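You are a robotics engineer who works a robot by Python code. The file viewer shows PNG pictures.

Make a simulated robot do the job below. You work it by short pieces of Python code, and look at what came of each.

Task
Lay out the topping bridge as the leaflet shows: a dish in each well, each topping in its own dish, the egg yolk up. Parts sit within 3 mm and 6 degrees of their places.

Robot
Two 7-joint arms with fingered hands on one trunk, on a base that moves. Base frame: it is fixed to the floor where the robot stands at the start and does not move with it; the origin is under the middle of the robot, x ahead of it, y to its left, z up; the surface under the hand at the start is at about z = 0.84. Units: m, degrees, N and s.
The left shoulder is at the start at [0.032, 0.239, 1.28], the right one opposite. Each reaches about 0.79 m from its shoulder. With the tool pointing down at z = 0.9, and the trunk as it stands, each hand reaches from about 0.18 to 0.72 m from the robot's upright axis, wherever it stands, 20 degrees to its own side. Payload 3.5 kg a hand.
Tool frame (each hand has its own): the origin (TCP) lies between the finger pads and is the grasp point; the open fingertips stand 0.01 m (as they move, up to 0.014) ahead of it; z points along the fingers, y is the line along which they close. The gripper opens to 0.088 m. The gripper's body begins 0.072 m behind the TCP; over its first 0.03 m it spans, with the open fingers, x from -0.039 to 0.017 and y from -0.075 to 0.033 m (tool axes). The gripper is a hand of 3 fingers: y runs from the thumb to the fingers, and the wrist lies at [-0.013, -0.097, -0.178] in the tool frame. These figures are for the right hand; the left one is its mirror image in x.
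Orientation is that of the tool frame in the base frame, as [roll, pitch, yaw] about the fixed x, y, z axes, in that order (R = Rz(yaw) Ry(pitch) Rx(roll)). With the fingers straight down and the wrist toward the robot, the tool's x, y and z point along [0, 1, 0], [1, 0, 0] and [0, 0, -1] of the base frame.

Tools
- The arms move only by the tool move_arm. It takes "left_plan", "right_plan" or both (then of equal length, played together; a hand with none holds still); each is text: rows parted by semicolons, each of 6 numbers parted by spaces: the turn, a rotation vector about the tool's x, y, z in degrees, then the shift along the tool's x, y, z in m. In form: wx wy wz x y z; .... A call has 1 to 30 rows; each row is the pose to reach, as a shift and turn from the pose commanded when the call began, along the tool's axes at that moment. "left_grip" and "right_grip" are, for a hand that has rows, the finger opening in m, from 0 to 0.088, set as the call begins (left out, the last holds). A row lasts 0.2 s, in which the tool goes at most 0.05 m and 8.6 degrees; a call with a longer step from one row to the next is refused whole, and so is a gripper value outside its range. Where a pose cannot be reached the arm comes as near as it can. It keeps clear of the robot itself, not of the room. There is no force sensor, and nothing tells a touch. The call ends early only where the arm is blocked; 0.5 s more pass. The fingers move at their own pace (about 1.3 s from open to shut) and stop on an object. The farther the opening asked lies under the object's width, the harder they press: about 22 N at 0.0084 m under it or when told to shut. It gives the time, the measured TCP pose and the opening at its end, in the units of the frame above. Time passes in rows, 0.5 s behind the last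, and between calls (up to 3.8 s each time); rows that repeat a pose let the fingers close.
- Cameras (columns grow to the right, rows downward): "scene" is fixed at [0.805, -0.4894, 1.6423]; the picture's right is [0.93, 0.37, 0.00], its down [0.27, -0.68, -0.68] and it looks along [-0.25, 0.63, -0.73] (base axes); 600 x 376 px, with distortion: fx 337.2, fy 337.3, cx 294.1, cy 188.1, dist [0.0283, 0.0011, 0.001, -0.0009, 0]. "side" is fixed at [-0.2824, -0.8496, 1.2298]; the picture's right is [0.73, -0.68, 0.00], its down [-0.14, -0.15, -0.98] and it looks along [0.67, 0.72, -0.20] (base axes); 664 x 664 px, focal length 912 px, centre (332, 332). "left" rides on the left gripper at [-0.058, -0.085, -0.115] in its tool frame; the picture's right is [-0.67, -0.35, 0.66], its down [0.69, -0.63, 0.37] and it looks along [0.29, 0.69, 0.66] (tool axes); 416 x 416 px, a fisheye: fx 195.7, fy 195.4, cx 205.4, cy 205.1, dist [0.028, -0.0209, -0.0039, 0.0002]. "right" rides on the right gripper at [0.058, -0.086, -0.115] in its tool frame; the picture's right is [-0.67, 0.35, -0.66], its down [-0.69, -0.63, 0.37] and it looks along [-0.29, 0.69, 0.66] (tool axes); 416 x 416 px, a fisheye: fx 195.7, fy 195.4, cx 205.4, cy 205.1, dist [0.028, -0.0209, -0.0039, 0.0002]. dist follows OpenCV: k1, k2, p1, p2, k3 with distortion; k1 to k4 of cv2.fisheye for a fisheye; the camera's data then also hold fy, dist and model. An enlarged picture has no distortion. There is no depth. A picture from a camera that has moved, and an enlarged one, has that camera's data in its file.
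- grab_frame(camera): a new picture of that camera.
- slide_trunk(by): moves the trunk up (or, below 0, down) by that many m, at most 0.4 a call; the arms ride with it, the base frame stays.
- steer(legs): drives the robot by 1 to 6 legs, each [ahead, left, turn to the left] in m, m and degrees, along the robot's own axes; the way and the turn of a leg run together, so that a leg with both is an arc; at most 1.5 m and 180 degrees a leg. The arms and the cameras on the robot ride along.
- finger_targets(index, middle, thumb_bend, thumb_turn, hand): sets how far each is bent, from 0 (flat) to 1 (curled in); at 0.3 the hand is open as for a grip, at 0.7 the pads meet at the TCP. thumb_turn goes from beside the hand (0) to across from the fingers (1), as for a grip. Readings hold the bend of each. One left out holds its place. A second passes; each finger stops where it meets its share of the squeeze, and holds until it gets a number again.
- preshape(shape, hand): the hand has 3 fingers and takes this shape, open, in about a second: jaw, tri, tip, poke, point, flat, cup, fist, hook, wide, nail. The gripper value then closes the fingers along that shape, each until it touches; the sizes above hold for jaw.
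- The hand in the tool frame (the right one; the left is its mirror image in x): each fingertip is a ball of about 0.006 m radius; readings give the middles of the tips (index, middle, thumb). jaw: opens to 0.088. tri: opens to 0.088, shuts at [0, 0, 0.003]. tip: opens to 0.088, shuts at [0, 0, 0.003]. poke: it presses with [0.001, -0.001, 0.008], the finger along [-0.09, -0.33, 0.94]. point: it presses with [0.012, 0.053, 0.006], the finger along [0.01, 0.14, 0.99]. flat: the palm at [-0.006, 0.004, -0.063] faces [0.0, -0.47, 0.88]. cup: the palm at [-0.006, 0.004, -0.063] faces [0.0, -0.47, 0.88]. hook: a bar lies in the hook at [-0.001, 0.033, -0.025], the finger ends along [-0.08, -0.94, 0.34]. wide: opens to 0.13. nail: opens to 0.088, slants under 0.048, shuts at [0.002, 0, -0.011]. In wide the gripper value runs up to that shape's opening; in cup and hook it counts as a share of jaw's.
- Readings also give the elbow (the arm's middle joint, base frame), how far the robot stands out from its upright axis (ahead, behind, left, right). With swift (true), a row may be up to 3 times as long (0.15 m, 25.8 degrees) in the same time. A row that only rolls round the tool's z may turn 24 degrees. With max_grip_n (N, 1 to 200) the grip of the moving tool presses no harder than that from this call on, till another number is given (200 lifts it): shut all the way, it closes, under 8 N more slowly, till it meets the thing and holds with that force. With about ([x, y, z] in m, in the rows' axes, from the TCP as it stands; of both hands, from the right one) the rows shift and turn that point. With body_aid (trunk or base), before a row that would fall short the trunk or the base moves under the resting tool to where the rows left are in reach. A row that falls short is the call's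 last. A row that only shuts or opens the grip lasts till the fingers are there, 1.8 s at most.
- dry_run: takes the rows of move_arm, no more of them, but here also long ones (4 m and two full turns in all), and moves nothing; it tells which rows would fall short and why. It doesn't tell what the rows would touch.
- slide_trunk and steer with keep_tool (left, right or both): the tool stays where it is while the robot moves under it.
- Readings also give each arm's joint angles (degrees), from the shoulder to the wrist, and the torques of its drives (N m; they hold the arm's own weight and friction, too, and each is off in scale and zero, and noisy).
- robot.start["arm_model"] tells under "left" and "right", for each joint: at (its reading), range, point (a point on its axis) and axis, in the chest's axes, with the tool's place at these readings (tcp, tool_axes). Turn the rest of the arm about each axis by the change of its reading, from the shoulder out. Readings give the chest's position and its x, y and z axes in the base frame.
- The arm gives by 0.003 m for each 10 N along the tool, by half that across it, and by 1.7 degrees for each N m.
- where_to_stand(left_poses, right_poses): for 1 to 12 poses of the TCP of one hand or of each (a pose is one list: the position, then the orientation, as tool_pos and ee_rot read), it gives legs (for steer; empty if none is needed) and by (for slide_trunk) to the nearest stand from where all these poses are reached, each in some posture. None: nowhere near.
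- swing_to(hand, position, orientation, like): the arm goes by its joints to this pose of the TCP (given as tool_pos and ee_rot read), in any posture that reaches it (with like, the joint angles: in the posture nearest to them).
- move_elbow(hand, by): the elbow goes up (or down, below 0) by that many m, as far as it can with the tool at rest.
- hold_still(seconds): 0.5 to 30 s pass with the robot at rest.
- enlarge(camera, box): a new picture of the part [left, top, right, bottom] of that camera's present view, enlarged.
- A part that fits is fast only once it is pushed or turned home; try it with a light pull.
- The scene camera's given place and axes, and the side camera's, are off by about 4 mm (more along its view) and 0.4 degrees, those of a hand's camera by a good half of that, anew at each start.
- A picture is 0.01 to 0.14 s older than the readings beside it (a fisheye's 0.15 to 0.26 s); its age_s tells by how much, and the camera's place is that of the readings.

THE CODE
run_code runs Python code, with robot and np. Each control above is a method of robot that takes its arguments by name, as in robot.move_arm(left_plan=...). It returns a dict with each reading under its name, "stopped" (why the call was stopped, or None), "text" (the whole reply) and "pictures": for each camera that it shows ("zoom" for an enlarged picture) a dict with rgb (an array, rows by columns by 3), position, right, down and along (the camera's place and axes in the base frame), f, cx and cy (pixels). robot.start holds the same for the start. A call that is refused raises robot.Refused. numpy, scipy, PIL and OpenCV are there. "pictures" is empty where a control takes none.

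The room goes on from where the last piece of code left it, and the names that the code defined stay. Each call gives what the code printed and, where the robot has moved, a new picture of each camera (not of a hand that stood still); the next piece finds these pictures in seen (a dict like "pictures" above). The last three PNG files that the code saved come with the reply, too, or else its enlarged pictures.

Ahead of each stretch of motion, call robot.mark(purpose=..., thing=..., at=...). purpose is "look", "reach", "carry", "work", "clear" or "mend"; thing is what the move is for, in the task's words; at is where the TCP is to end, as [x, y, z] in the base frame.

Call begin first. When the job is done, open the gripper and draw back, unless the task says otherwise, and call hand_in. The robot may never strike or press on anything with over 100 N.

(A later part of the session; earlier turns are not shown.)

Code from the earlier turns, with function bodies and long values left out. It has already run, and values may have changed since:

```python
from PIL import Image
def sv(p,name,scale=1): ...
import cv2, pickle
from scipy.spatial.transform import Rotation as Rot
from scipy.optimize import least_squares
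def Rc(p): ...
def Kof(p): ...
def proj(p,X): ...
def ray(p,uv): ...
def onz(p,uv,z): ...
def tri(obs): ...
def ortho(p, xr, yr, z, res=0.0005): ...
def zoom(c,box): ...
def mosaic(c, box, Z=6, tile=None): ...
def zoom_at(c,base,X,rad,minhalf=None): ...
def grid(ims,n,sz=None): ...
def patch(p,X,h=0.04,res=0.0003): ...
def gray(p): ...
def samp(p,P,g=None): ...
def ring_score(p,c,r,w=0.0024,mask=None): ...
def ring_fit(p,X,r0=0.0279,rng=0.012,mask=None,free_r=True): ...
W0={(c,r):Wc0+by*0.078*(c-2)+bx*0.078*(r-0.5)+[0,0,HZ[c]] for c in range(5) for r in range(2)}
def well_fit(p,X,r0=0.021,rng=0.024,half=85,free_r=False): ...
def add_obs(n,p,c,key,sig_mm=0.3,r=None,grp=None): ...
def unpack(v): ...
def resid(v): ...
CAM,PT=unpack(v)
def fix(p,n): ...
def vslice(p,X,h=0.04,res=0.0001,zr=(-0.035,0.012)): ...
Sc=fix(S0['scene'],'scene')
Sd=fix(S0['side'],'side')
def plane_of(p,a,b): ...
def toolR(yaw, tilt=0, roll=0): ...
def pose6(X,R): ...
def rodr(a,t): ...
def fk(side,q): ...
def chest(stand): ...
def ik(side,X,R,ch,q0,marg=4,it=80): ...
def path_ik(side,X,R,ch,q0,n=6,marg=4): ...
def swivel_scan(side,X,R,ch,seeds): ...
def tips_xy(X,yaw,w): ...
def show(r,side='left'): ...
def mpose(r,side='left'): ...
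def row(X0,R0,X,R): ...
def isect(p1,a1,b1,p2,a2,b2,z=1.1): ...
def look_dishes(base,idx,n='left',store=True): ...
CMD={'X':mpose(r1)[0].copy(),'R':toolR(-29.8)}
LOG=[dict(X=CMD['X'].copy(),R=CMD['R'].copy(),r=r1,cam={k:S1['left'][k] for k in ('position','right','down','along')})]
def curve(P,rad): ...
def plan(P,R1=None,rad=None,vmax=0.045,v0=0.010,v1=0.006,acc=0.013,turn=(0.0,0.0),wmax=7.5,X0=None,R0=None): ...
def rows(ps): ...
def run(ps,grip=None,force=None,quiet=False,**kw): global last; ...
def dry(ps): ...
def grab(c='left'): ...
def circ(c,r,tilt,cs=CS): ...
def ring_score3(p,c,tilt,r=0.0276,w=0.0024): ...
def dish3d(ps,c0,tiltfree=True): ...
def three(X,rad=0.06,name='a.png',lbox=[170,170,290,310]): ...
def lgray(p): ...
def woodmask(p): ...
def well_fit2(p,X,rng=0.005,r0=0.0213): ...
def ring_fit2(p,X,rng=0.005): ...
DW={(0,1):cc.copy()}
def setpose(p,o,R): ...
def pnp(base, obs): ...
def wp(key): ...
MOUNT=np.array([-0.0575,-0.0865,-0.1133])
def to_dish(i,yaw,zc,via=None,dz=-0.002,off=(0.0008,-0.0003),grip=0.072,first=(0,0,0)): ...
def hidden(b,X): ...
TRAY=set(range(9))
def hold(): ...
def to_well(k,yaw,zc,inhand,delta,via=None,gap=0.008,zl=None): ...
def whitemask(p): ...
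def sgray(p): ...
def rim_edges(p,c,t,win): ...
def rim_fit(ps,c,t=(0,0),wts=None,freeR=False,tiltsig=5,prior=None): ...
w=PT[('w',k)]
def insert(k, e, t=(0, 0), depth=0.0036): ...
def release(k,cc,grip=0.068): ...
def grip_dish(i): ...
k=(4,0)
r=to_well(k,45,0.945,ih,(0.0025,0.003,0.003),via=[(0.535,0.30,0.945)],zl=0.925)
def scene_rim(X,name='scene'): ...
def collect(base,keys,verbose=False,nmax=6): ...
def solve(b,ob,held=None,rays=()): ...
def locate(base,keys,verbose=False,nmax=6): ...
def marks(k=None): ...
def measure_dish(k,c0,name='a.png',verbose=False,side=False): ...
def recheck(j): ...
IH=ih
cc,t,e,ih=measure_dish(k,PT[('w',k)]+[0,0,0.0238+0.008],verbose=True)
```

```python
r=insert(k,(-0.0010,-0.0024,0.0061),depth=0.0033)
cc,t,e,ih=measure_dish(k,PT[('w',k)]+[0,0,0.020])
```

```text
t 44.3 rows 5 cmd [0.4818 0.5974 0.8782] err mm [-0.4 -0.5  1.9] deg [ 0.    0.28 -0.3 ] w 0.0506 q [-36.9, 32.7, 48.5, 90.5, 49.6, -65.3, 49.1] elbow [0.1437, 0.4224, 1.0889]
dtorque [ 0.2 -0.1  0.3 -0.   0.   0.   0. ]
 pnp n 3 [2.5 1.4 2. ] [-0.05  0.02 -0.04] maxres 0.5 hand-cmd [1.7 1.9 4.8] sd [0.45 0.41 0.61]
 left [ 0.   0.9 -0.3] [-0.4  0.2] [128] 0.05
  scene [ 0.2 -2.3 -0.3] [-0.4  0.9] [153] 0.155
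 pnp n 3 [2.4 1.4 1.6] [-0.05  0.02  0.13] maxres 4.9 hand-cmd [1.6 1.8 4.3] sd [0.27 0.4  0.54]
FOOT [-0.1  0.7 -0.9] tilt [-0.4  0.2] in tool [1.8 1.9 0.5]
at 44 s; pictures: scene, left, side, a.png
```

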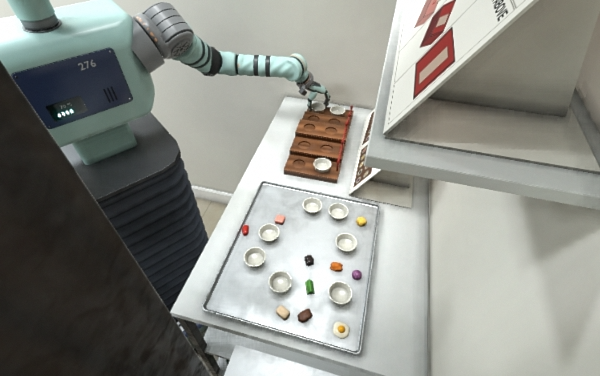

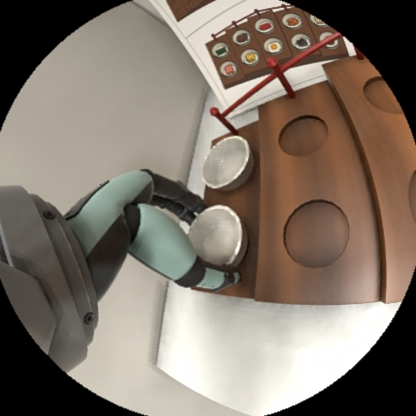

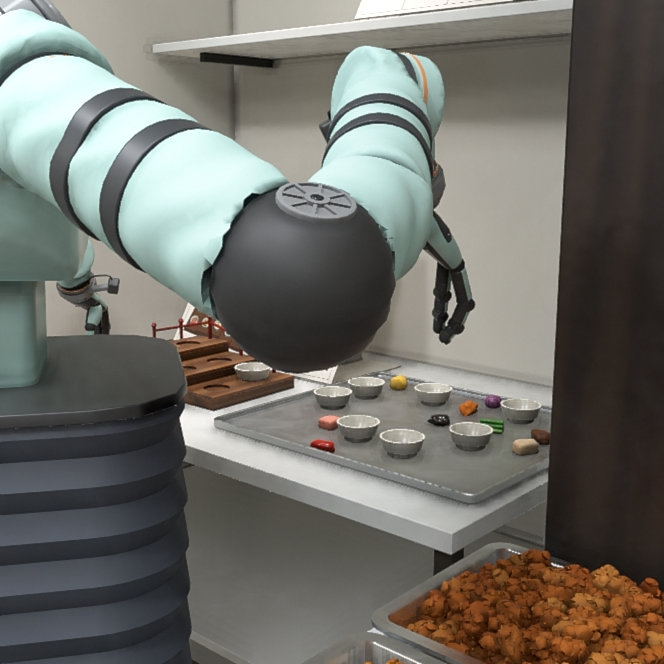

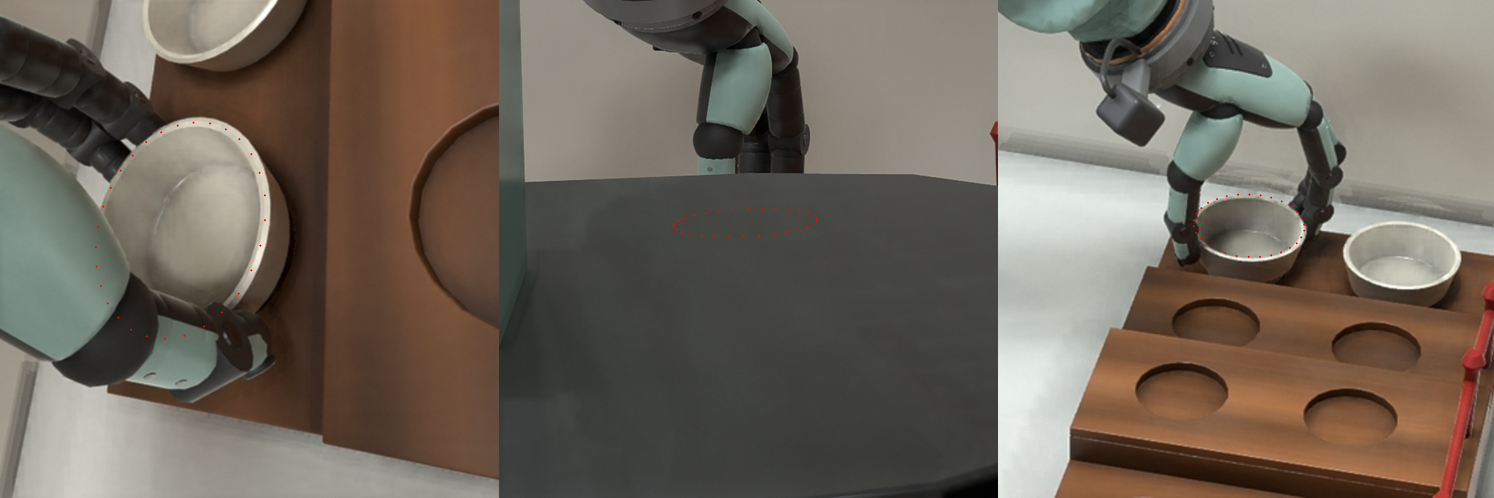

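```python
cc,t,e,ih=measure_dish(k,PT[('w',k)]+[0,0,0.020],verbose=True)
z=fix(zoom_at('scene',Sc,PT[('w',(3,0))],0.06),'scene')
for j in ((3,0),(3,1),(2,0)):
    c,rr_,s=well_fit(z,PT[('w',j)],r0=0.0212,rng=0.003); print(j,((c-PT[('w',j)])*1000).round(1),round(s,2))
print(grab()['age_s'])
```

```text
('w', (3, 0)) [-3.1 -2.   0. ] 1.3 True None
   ('w', (3, 1)) [-4.3 -2.   0. ] 1.01 True None
   ('p', (4, 1)) [-2.5 -1.1 -2.5] 0.82 True 0.19020715232782873
 pnp n 3 [2.5 1.4 2. ] [-0.05  0.01 -0.04] maxres 0.5 hand-cmd [1.7 1.8 4.8] sd [0.45 0.41 0.61]
 left [ 0.   0.7 -0.1] [-0.4  0.3] [130] 0.053
  scene [ 0.3 -2.5 -0.1] [-0.4  0.7] [152] 0.162
 pnp n 3 [2.4 1.3 1.6] [-0.06  0.02  0.13] maxres 5.1 hand-cmd [1.6 1.8 4.4] sd [0.27 0.41 0.54]
FOOT [-0.1  0.6 -0.7] tilt [-0.4  0.3] in tool [1.7 1.8 0.4]
(3, 0) [ 0.  -0.2  0. ] 0.72
(3, 1) [-0.  -0.3  0. ] 0.73
(2, 0) [ 0.1 -0.2  0. ] 0.77
0.201
at 44 s; pictures: a.png
```

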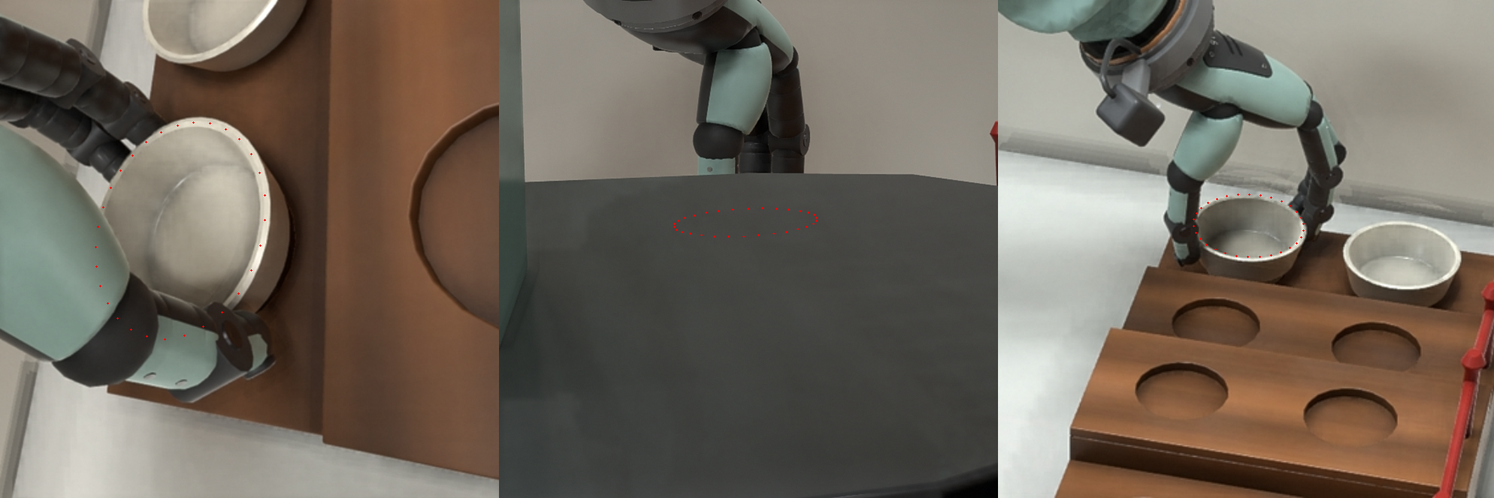

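```python
tq=np.array(last['left_joint torques']); Xn=CMD['X']+[0,0,-0.002]
r=run([(Xn,CMD['R'].copy())]*2); print('dtorque',(np.array(r['left_joint torques'])-tq).round(1))
cc,t,e,ih=measure_dish(k,PT[('w',k)]+[0,0,0.020])
```

```text
t 44.8 rows 2 cmd [0.4818 0.5974 0.8762] err mm [-0.2  1.1  2. ] deg [ 0.    0.28 -0.3 ] w 0.0506 q [-36.8, 32.6, 48.4, 90.2, 49.4, -65.0, 48.8] elbow [0.1418, 0.4197, 1.0866]
dtorque [-0.1  0.2 -0.1  0.1 -0.   0.1 -0. ]
 pnp n 3 [3.1 0.2 0.9] [-0.01  0.01  0.  ] maxres 1.0 hand-cmd [1.9 1.  4.1] sd [0.45 0.41 0.62]
 left [-0.1 -0.  -2.4] [-0.3  0.4] [130] 0.053
  scene [-0.2 -1.9 -2.4] [-0.4  0.6] [152] 0.137
 pnp n 3 [2.9 0.1 0.7] [-0.01  0.01  0.16] maxres 2.6 hand-cmd [1.7 0.9 3.9] sd [0.25 0.39 0.51]
FOOT [-0.3 -0.3 -2.7] tilt [-0.3  0.4] in tool [ 1.9  1.6 -0.1]
at 45 s; pictures: scene, side, a.png
```

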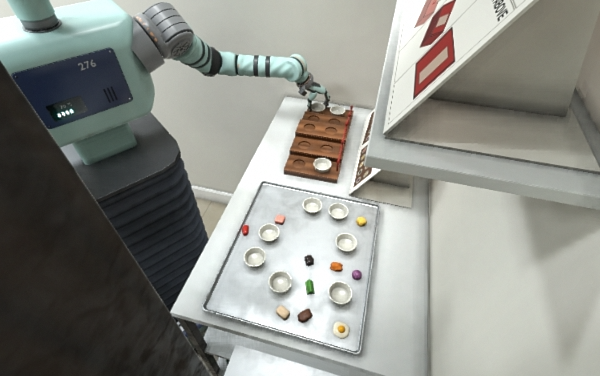

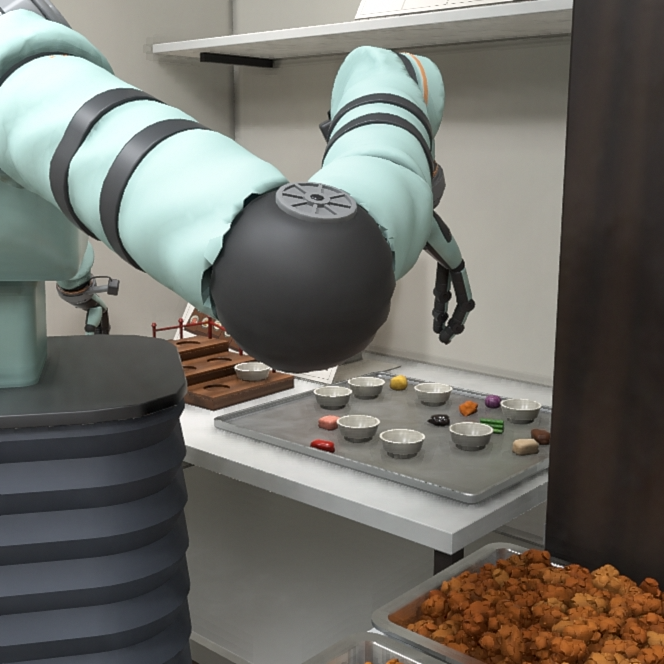

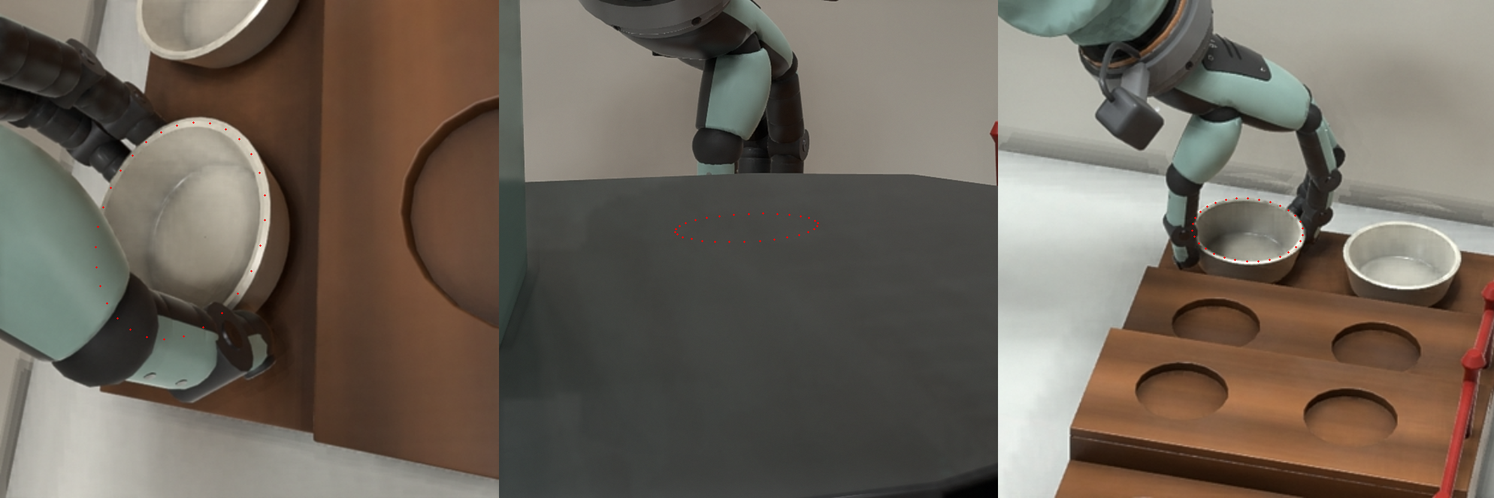

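```python
release(k,cc)
r=to_dish(6,15,0.945,via=[(0.53,0.30,0.945)],first=CMD['R']@np.array([0,0.002,0]),dz=-0.003)
recheck(k)
IH=grip_dish(6)
k=(3,1)
r=to_well(k,52,0.950,IH,(0.002,0.002,0.003),via=[(0.56,0.28,0.950),(0.553,0.44,0.95)],zl=0.925); print(r['left_fingertips'])
cc,t,e,ih=measure_dish(k,PT[('w',k)]+[0,0,0.0238+0.008],side=True)
```

```text
t 46.0 rows 1 cmd [0.4818 0.5974 0.8762] err mm [-0.1  1.1  2.2] deg [ 0.07  0.21 -0.3 ] w 0.0682 q [-36.8, 32.6, 48.4, 90.2, 49.4, -65.0, 48.9] elbow [0.1418, 0.4197, 1.0866]
[[-0.0048, 0.0397, 0.0032], [0.0089, 0.0379, 0.0032], [0.0012, -0.0403, 0.0033]]
21 every row is in reach
t 51.2 rows 21 cmd [ 0.5426 -0.089   0.8639] err mm [-0.   2.2  1.4] deg [ 0.29  0.08 -0.1 ] w 0.0723 q [17.1, 5.7, -26.0, 96.0, 15.8, -117.9, 110.1] elbow [0.307, 0.1488, 0.9932]
placed (4, 0) [-0.8 -0.3 19.7] [0.3 0.2] [216] 0.125
t 52.7 rows 1 cmd [ 0.5426 -0.089   0.8639] err mm [-0.   2.2  1.4] deg [ 0.29  0.08 -0.1 ] w 0.0478 q [17.1, 5.7, -26.0, 96.0, 15.7, -117.9, 110.1] elbow [0.307, 0.1488, 0.9932]
[[-0.0054, 0.0314, 0.0032], [0.0099, 0.0312, 0.003], [0.0006, -0.03, 0.0024]]
 pnp n 4 [ 0.7 -1.6  0.3] [-0.03  0.04  0.07] maxres 0.4 hand-cmd [1.  0.  1.4] sd [0.41 0.52 0.49]
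moved [3.5 1.3 0.2] tilt [-0.6 -0.1] in tool [ 2.1  2.1 -1.8] [113] 0.071
19 every row is in reach
t 57.6 rows 19 cmd [0.5691 0.5279 0.9042] err mm [-0.2  0.6  0.5] deg [-0.1  0.2  0. ] w 0.0505 q [-22.2, 36.3, 43.0, 94.4, 42.1, -86.7, 72.3] elbow [0.2189, 0.4097, 1.0584]
[[-0.0054, 0.0314, 0.0032], [0.0101, 0.0304, 0.0034], [-0.001, -0.0321, 0.0031]]
 pnp n 4 [2.8 2.  0.3] [ 0.01 -0.02  0.05] maxres 0.5 hand-cmd [3.  2.7 1.7] sd [0.43 0.36 0.56]
 left [ 1.  -0.5  6.5] [0.6 0.8] [130] 0.055
  scene [ 1.3 -1.1  6.5] [1.  1.2] [148] 0.113
  side [ 2.1 -0.5  6.5] [0.7 0.6] [143] 0.067
 pnp n 4 [3.1 1.8 0.3] [ 0.03 -0.02 -0.04] maxres 1.9 hand-cmd [3.2 2.5 1.7] sd [0.18 0.36 0.26]
FOOT [ 1.3 -0.9  6.6] tilt [0.6 0.8] in tool [ 1.2  1.  -1.7]
at 58 s; pictures: scene, left, side, a.png
```

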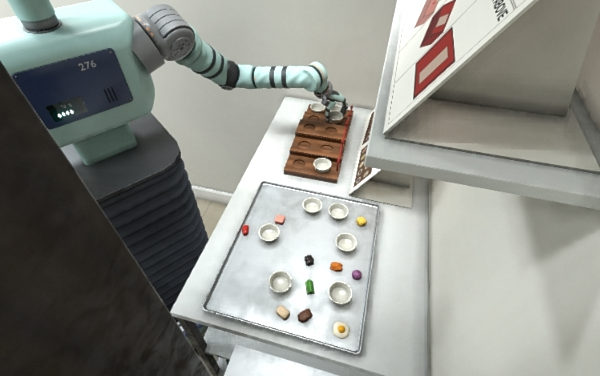

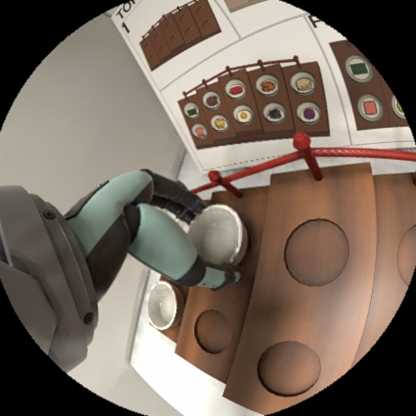

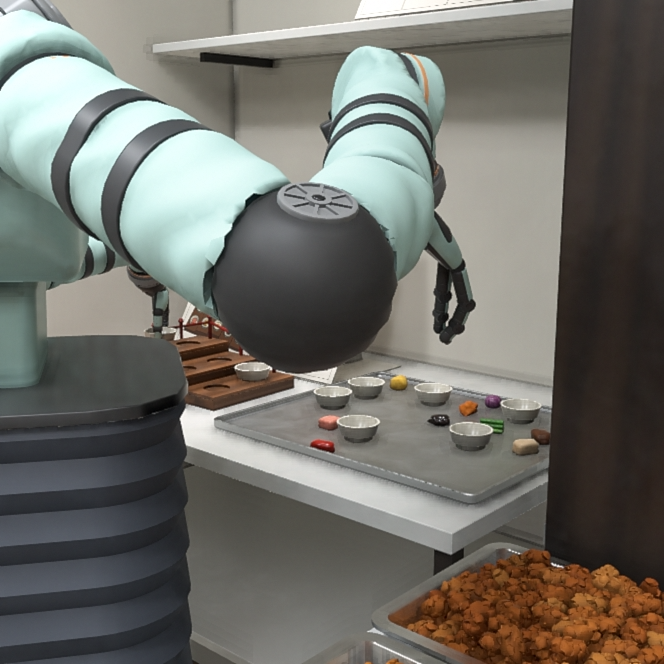

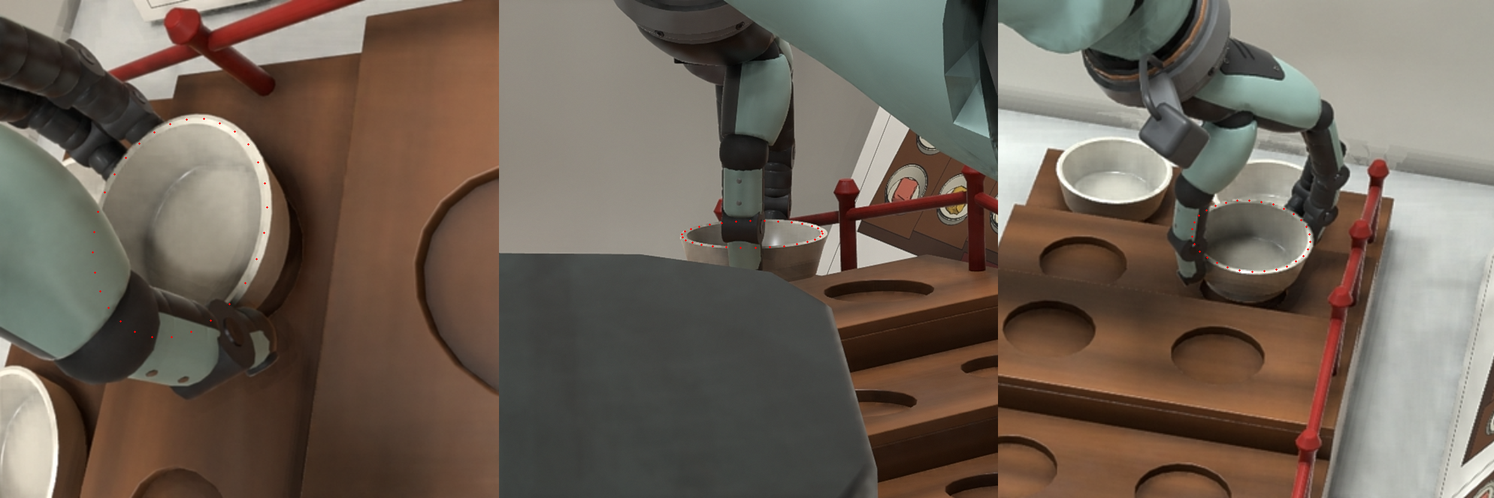

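```python
def foot(e,t): return np.array(e)-0.0238*np.array([np.radians(t[1]),-np.radians(t[0]),0])
def seat(k,e,t,side=True,depth=0.0040):
    assert np.hypot(*e[:2])<0.006 and np.hypot(*t)<2.5 and 0.003<e[2]<0.014
    r=insert(k,foot(e,t),depth=depth)
    cc,t,e,ih=measure_dish(k,PT[('w',k)]+[0,0,0.020],name='b.png',side=side)
    assert e[2]<-0.0018 and np.hypot(*t)<2.5 and np.hypot(*e[:2])<0.002, 'not seated'
    return cc,ih
cc,ih=seat(k,e,t)
release(k,cc)
r=to_dish(5,5,0.950,via=[(0.58,0.28,0.945),(0.64,0.14,0.935)],first=CMD['R']@np.array([0,0.002,0]),dz=-0.003)
recheck(k)
IH=grip_dish(5)
k=(3,0)
r=to_well(k,45,0.950,IH,(0.002,0.002,0.002),via=[(0.56,0.25,0.950)],zl=0.925); print(r['left_fingertips'])
cc,t,e,ih=measure_dish(k,PT[('w',k)]+[0,0,0.0238+0.008],side=False)
```

```text
t 58.9 rows 5 cmd [0.5682 0.5286 0.8936] err mm [-0.9  0.1  1.8] deg [-0.02  0.14  0.  ] w 0.0503 q [-22.3, 35.6, 42.3, 93.5, 40.7, -84.6, 71.7] elbow [0.2162, 0.4035, 1.0585]
dtorque [-0.2 -0.   0.2  0.1  0.1  0.1  0. ]
 pnp n 4 [3.  1.1 1.3] [-0.02 -0.02  0.03] maxres 1.0 hand-cmd [1.8 1.4 3. ] sd [0.41 0.35 0.54]
 left [-1.  -1.4 -2.5] [0.  0.1] [129] 0.058
  scene [-0.5 -3.4 -2.5] [0.6 0.4] [148] 0.126
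  side [-4.4 -7.  -2.5] [0.8 0.3] [93] 0.072
 pnp n 4 [3.2 1.1 0.4] [ 0.06 -0.   -0.15] maxres 1.5 hand-cmd [2.  1.4 2. ] sd [0.17 0.36 0.28]
FOOT [-1.  -1.2 -3.7] tilt [0.  0.1] in tool [ 1.4  1.  -1.6]
t 60.1 rows 1 cmd [0.5682 0.5286 0.8936] err mm [-1.  -0.   2.2] deg [-0.02  0.14  0.  ] w 0.0676 q [-22.3, 35.6, 42.3, 93.5, 40.7, -84.6, 71.7] elbow [0.2162, 0.4035, 1.0585]
[[-0.0053, 0.0396, 0.0029], [0.0099, 0.0385, 0.0034], [-0.0002, -0.0401, 0.0029]]
17 every row is in reach
t 64.3 rows 17 cmd [0.7524 0.0423 0.8639] err mm [-1.1  0.3  0.5] deg [0.08 0.21 0.1 ] w 0.0716 q [28.8, 28.6, -11.6, 70.5, 28.3, -79.4, 71.0] elbow [0.4161, 0.2129, 1.0555]
placed (3, 1) [-0.8 -1.5 19.7] [0.3 0.1] [214] 0.13
t 66.0 rows 1 cmd [0.7524 0.0423 0.8639] err mm [-1.1  0.2  0.4] deg [0.08 0.21 0.1 ] w 0.0486 q [28.8, 28.6, -11.6, 70.5, 28.3, -79.4, 71.0] elbow [0.4161, 0.2129, 1.0555]
[[-0.0047, 0.0296, 0.003], [0.009, 0.0293, 0.0031], [0.0004, -0.0311, 0.0028]]
 pnp n 2 [-0.2 -0.2 -1.4] [ 0.   -0.02  0.1 ] maxres 0.8 hand-cmd [ 0.9 -0.3  1.6] sd [0.43 0.59 0.36]
moved [ 1.4 -0.1  2. ] tilt [-0.2  1.2] in tool [ 1.6 -0.2 -3.4] [107] 0.064
17 every row is in reach
t 70.5 rows 17 cmd [0.4923 0.5204 0.9036] err mm [-0.9  1.2  2.1] deg [ 0.14 -0.14  0.2 ] w 0.0501 q [-36.2, 28.5, 45.2, 107.7, 45.4, -79.7, 64.8] elbow [0.1325, 0.4063, 1.0723]
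[[-0.0047, 0.0296, 0.003], [0.009, 0.0293, 0.0031], [-0.0002, -0.032, 0.0025]]
 pnp n 4 [1.8 1.8 0.2] [-0.03 -0.   -0.04] maxres 0.4 hand-cmd [2.1 1.8 1.4] sd [0.41 0.41 0.47]
 left [0.6 0.3 6.6] [-0.1 -0.2] [130] 0.058
  scene [ 1.1 -0.2  6.6] [ 0.4 -0.2] [159] 0.127
 pnp n 4 [ 1.9  1.9 -0.1] [-0.07 -0.01 -0.01] maxres 0.4 hand-cmd [2.1 1.8 1.2] sd [0.19 0.36 0.36]
FOOT [0.8 0.4 6.2] tilt [-0.1 -0.2] in tool [ 1.5  0.7 -2.3]
at 71 s; pictures: scene, left, side, b.png, a.png
```

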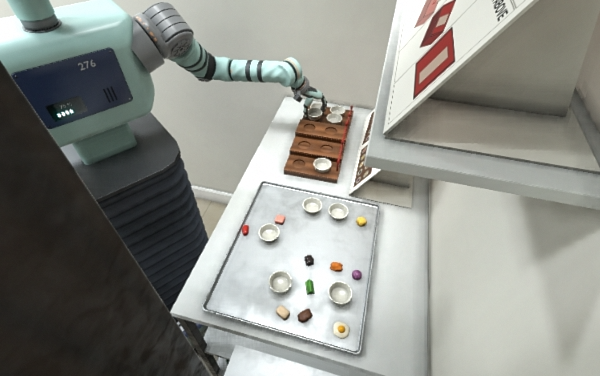

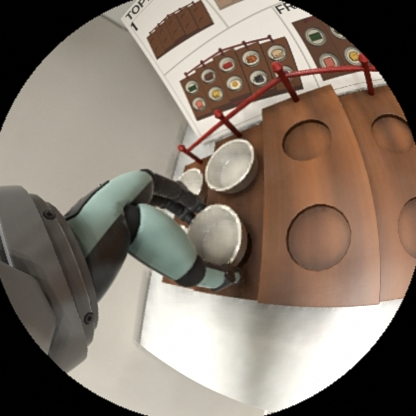

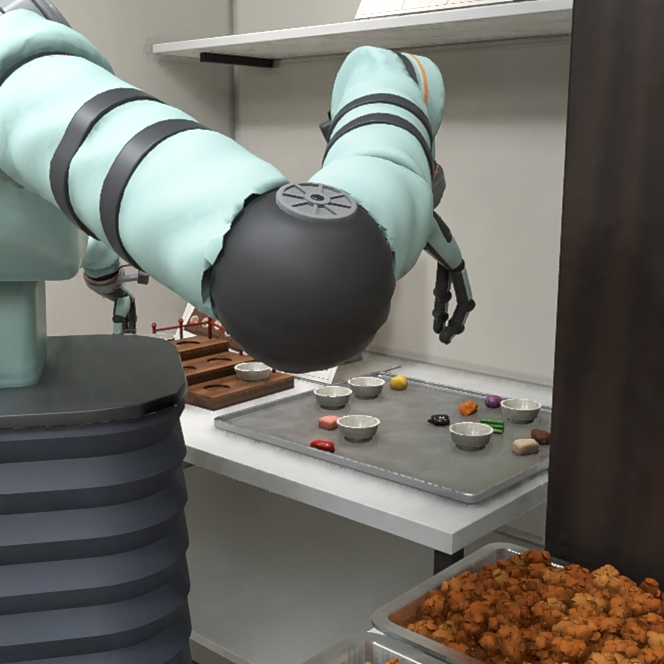

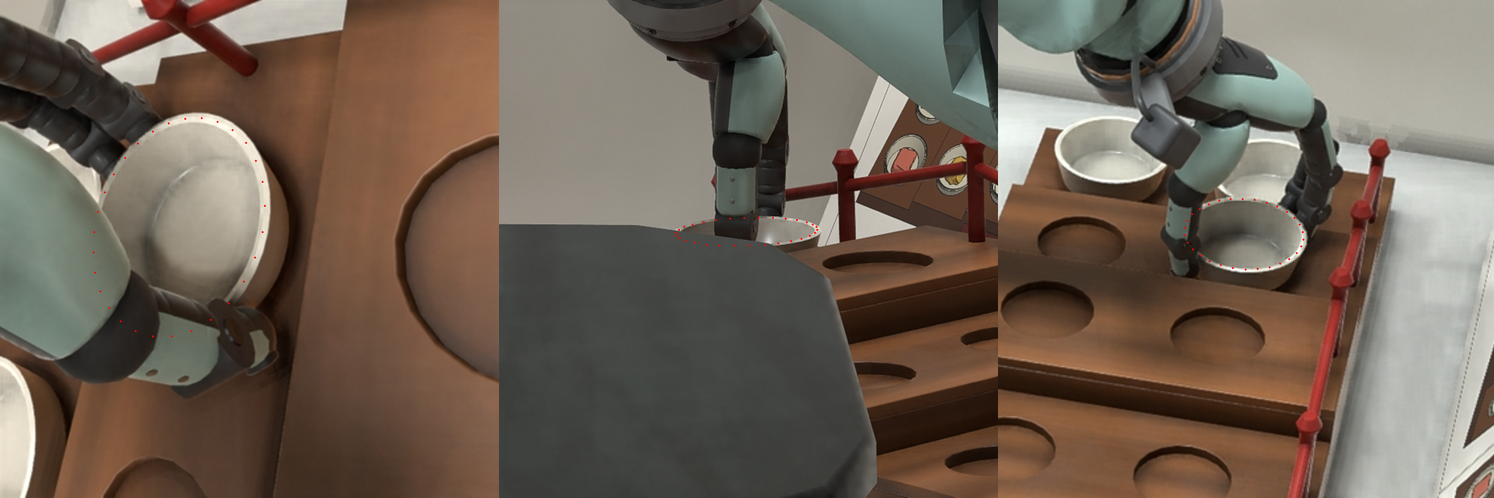

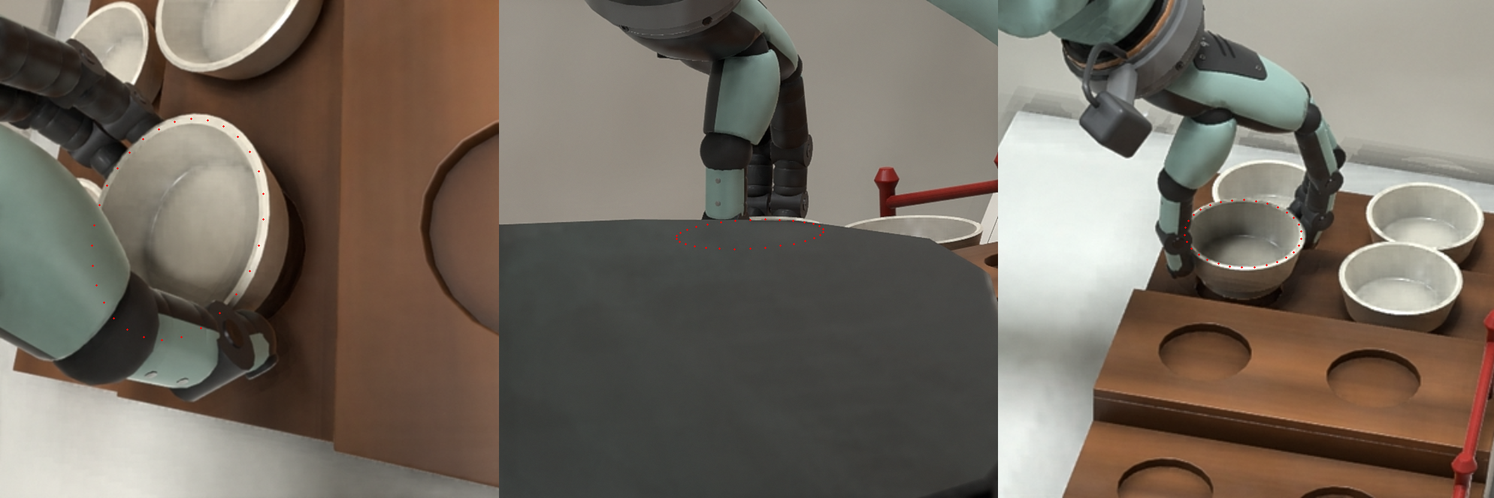

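```python
def to_well(k,yaw,zc,inhand,delta,via=None,gap=0.008,zl=None):
    w=PT[('w',k)]; Rw=toolR(yaw); H=w+[0,0,0.0238+gap]-Rw@np.array(inhand)-np.array(delta); X=CMD['X']
    P=[np.r_[X[:2],zl or zc]]+([] if via is None else [np.array(v) for v in via])+[np.r_[H[:2],zc],H]
    rad=[((zl or zc)-X[2]-0.025,0.07)]+[0.08]*(0 if via is None else len(via))+[(0.04,max(0.008,zc-H[2]-0.025))]
    ps=plan(P,Rw,rad=rad,turn=(0.035,0.04),v1=0.001,acc=0.011); t=dry(ps); print(len(ps),t)
    assert t.startswith('every')
    robot.mark(purpose='carry',thing='dish to its well',at=(H-[0,0,gap+0.004]).tolist())
    return run(ps)
cc,ih=seat(k,e,t,side=False)
release(k,cc)
r=to_dish(2,38,0.950,via=[(0.56,0.29,0.945)],first=CMD['R']@np.array([0,0.002,0]),dz=-0.003,off=(0,0))
recheck(k)
IH=grip_dish(2)
k=(2,1)
r=to_well(k,52,0.960,IH,(0.002,0.002,0.002),via=[(0.585,0.26,0.955)],zl=0.93); print(r['left_fingertips'])
cc,t,e,ih=measure_dish(k,PT[('w',k)]+[0,0,0.0238+0.008],side=True)
```

```text
t 71.9 rows 5 cmd [0.4914 0.52   0.8934] err mm [-0.4 -0.2  2.1] deg [ 0.14 -0.14  0.2 ] w 0.0501 q [-35.9, 27.9, 44.4, 106.5, 44.0, -77.9, 64.0] elbow [0.1336, 0.4044, 1.0692]
dtorque [-0.6 -0.3 -0.   0.3 -0.1  0.1 -0. ]
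 pnp n 4 [4.1 0.8 0.3] [ 0.   -0.03  0.04] maxres 0.5 hand-cmd [3.1 1.5 2.3] sd [0.39 0.4  0.46]
 left [ 1.1  0.3 -3. ] [ 0.2 -0.4] [132] 0.061
  scene [ 0.4 -0.5 -3. ] [ 0.2 -0.2] [168] 0.124
 pnp n 4 [3.9 0.5 0.3] [ 0.03 -0.    0.16] maxres 1.4 hand-cmd [2.8 1.3 2.2] sd [0.26 0.42 0.47]
FOOT [ 0.7 -0.1 -2.9] tilt [ 0.2 -0.4] in tool [ 1.7  1.  -2.4]
t 73.0 rows 1 cmd [0.4914 0.52   0.8934] err mm [-0.5 -0.2  2.3] deg [ 0.14 -0.14  0.2 ] w 0.0684 q [-35.9, 27.9, 44.5, 106.6, 44.0, -77.9, 64.0] elbow [0.1336, 0.4044, 1.0692]
[[-0.0048, 0.0398, 0.0039], [0.0093, 0.039, 0.0027], [0.0002, -0.0408, 0.0039]]
15 every row is in reach
t 76.5 rows 15 cmd [0.7023 0.139  0.8639] err mm [-0.3 -1.  -0.5] deg [0.1 0.2 0. ] w 0.0719 q [17.9, 26.0, -2.1, 84.2, 24.9, -105.6, 103.7] elbow [0.3746, 0.2366, 1.0251]
placed (3, 0) [ 0.4 -0.9 19.7] [0.2 0.1] [209] 0.125
t 78.2 rows 1 cmd [0.7023 0.139  0.8639] err mm [ 0.1 -0.5 -0.7] deg [0.02 0.14 0.  ] w 0.0493 q [18.0, 26.0, -2.1, 84.1, 24.9, -105.5, 103.6] elbow [0.3746, 0.2366, 1.0251]
[[-0.0051, 0.0297, 0.0028], [0.0092, 0.0297, 0.003], [-0.0002, -0.0304, 0.0025]]
 pnp n 1 [ 1.2 -2.3  0.5] [-0.   -0.01  0.  ] maxres 0.1 hand-cmd [ 2.4 -1.6  0.8] sd [0.51 0.56 0.58]
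moved [0.7 0.5 1.8] tilt [-0.7  1. ] in tool [ 3.7 -0.  -3.9] [103] 0.065
14 every row is in reach
t 81.4 rows 14 cmd [0.5812 0.4509 0.921 ] err mm [0.5 0.8 2.3] deg [-0.11  0.34  0.1 ] w 0.0504 q [-17.5, 33.0, 37.7, 105.7, 41.5, -102.2, 84.6] elbow [0.2297, 0.3818, 1.0434]
[[-0.0051, 0.0297, 0.0028], [0.0092, 0.0297, 0.003], [0.0003, -0.0323, 0.0027]]
 pnp n 5 [ 3.1 -0.3  2. ] [0.   0.01 0.02] maxres 0.5 hand-cmd [4.2 0.7 4.3] sd [0.48 0.36 0.55]
 left [ 1.7 -1.3  8.9] [-1.  -0.2] [119] 0.055
  scene [ 1.8 -3.5  8.9] [-1.4 -0.4] [135] 0.117
  side [-3.4 -8.3  8.9] [-0.8 -0.3] [133] 0.074
 pnp n 5 [ 3.1 -0.6  0.6] [ 0.    0.17 -0.19] maxres 2.3 hand-cmd [4.1 0.4 2.8] sd [0.18 0.35 0.27]
FOOT [ 1.4 -0.9  7.3] tilt [-1.  -0.2] in tool [ 4.6  0.1 -2.5]
at 81 s; pictures: scene, left, side, b.png, a.png
```

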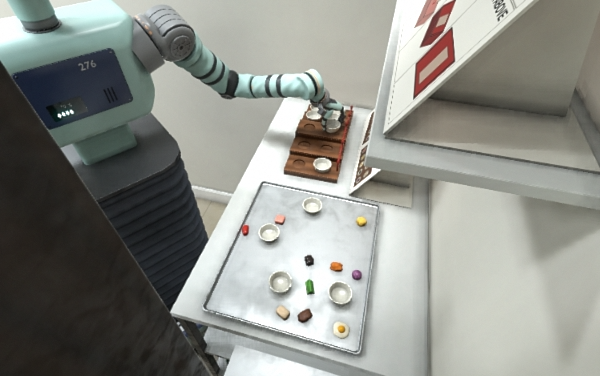

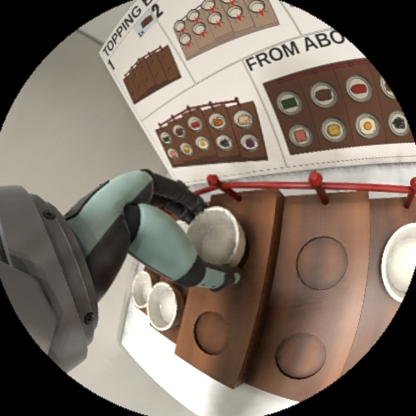

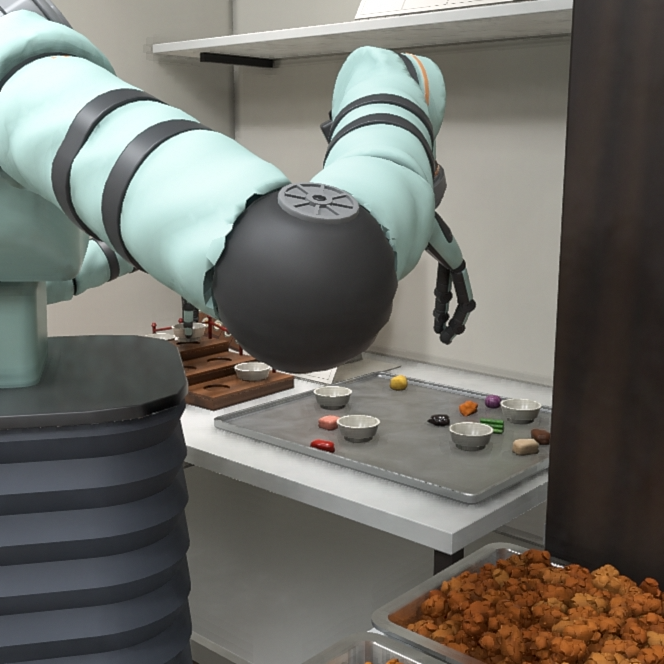

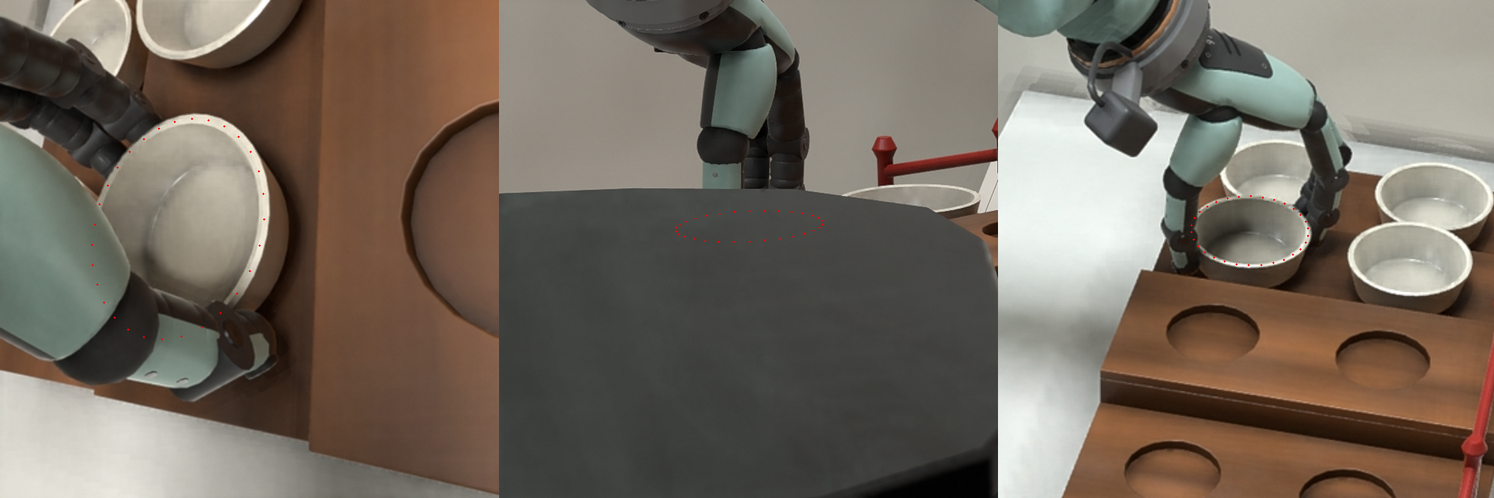

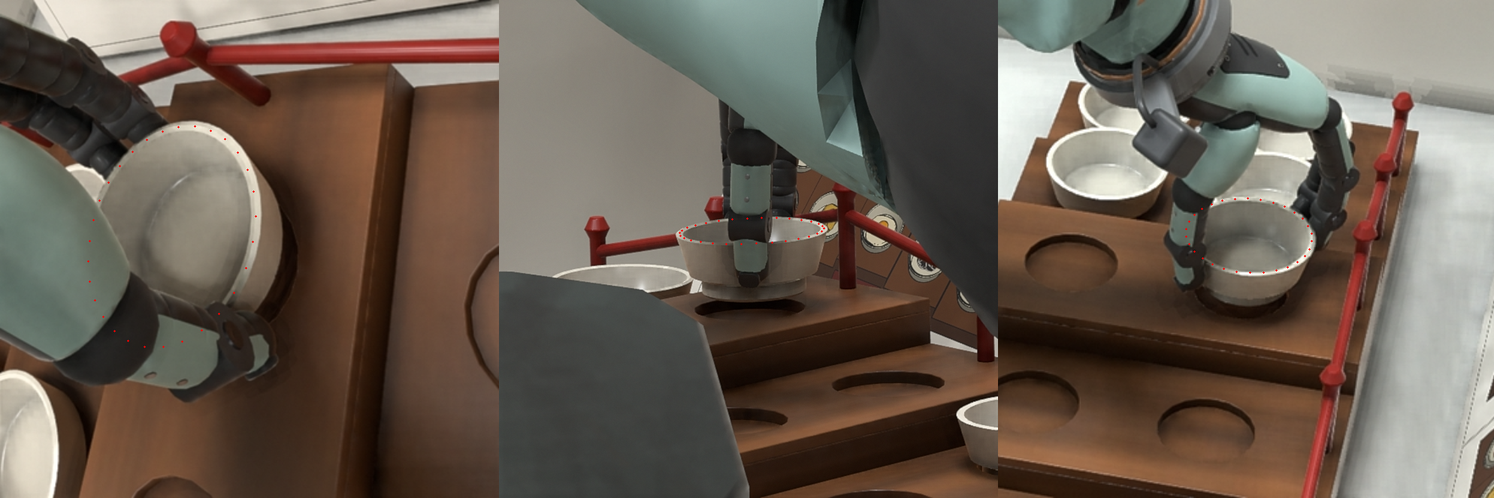

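```python
LEAF=[zoom('left',[272,72,348,150]),zoom('left',[340,72,416,150])]
Image.fromarray(np.hstack([l['rgb'] for l in LEAF])).resize((1664,832),Image.LANCZOS).save('leaf.png')
cc,ih=seat(k,e,t,side=True)
release(k,cc)
r=to_dish(1,10,0.962,via=[(0.585,0.27,0.955)],first=CMD['R']@np.array([0.002,0.0,0]),dz=-0.003,off=(0,0))
recheck(k)
IH=grip_dish(1)
k=(2,0)
r=to_well(k,45,0.960,IH,(0.003,0.001,0.0025),via=[(0.54,0.26,0.955)],zl=0.93); print(r['left_fingertips'])
cc,t,e,ih=measure_dish(k,PT[('w',k)]+[0,0,0.0238+0.008],side=True)
Image.open('leaf.png').save('leaf2.png')
```

```text
t 82.6 rows 5 cmd [0.5797 0.4522 0.9097] err mm [-0.5  1.6  1.9] deg [-0.11  0.34  0.1 ] w 0.0504 q [-18.0, 32.4, 36.9, 104.7, 39.9, -99.7, 84.1] elbow [0.2279, 0.3821, 1.0414]
dtorque [ 0.5 -0.9  0.2  0.   0.1 -0.1  0. ]
 pnp n 5 [2.8 0.5 1. ] [0.01 0.04 0.04] maxres 0.9 hand-cmd [3.3 0.9 3.7] sd [0.46 0.35 0.55]
 left [-0.7  0.2 -3. ] [-1.  -0.1] [123] 0.055
  scene [-0.4 -1.4 -3. ] [-0.5 -0.1] [131] 0.141
  side [-2.7 -3.  -3. ] [-0.7 -0.4] [144] 0.068
 pnp n 5 [3.  0.2 0.3] [ 0.04  0.13 -0.09] maxres 1.7 hand-cmd [3.5 0.6 3. ] sd [0.17 0.3  0.24]
FOOT [-0.7  0.2 -3.7] tilt [-1.  -0.1] in tool [ 4.4 -0.2 -2.6]
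t 83.8 rows 1 cmd [0.5797 0.4522 0.9097] err mm [-0.4  1.5  2.1] deg [-0.11  0.34  0.1 ] w 0.0677 q [-18.0, 32.4, 36.9, 104.7, 39.9, -99.7, 84.1] elbow [0.2279, 0.3821, 1.0414]
[[-0.0045, 0.0404, 0.003], [0.0086, 0.0399, 0.003], [0.0005, -0.0408, 0.0031]]
12 every row is in reach
t 87.1 rows 12 cmd [0.6235 0.1316 0.8639] err mm [-0.4  0.4 -0.3] deg [0.16 0.23 0.1 ] w 0.0713 q [0.5, 29.4, -4.1, 106.9, 28.9, -93.6, 80.0] elbow [0.3034, 0.3059, 1.0112]
placed (2, 1) [-0.6 -0.4 19.7] [0.3 0. ] [210] 0.129
t 88.8 rows 1 cmd [0.6235 0.1316 0.8639] err mm [-0.3  0.3 -0.3] deg [0.18 0.13 0.  ] w 0.0491 q [0.5, 29.4, -4.1, 106.9, 28.9, -93.6, 80.0] elbow [0.3034, 0.3059, 1.0112]
[[-0.0048, 0.0297, 0.0029], [0.0085, 0.0298, 0.0034], [-0.0001, -0.0317, 0.0026]]
 pnp n 2 [ 1.8 -1.1 -0.3] [-0.03 -0.02  0.06] maxres 0.1 hand-cmd [ 1.2 -0.5  1.4] sd [0.52 1.11 0.44]
moved [2.1 1.  0.7] tilt [-0.5  0.4] in tool [ 2.3  1.1 -2.3] [114] 0.047
14 every row is in reach
t 92.7 rows 14 cmd [0.5004 0.4422 0.9222] err mm [-2.4  0.4  1.9] deg [-0.14  0.   -0.  ] w 0.0503 q [-32.9, 25.3, 40.0, 121.4, 43.8, -95.6, 77.9] elbow [0.1363, 0.3859, 1.0551]
[[-0.0048, 0.0297, 0.0029], [0.0085, 0.0298, 0.0034], [0.0, -0.0334, 0.0018]]
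 pnp n 4 [ 2.7  0.6 -0.1] [-0.02 -0.01  0.01] maxres 0.3 hand-cmd [1.3 1.5 2.6] sd [0.45 0.47 0.46]
 left [-2.2 -0.2  8.4] [1.  2.1] [122] 0.058
  scene [-2.5 -1.3  8.4] [1.6 1.6] [161] 0.128
  side [-2.3 -0.9  8.4] [1.5 1.5] [121] 0.06
 pnp n 4 [ 2.6  0.2 -0.4] [-0.04  0.06  0.1 ] maxres 1.3 hand-cmd [1.1 1.2 2.3] sd [0.21 0.36 0.25]
FOOT [-2.4 -0.7  8.4] tilt [1.  2.1] in tool [ 2.1  0.1 -2.9]
at 93 s; pictures: scene, left, side, b.png, a.png, leaf2.png
```

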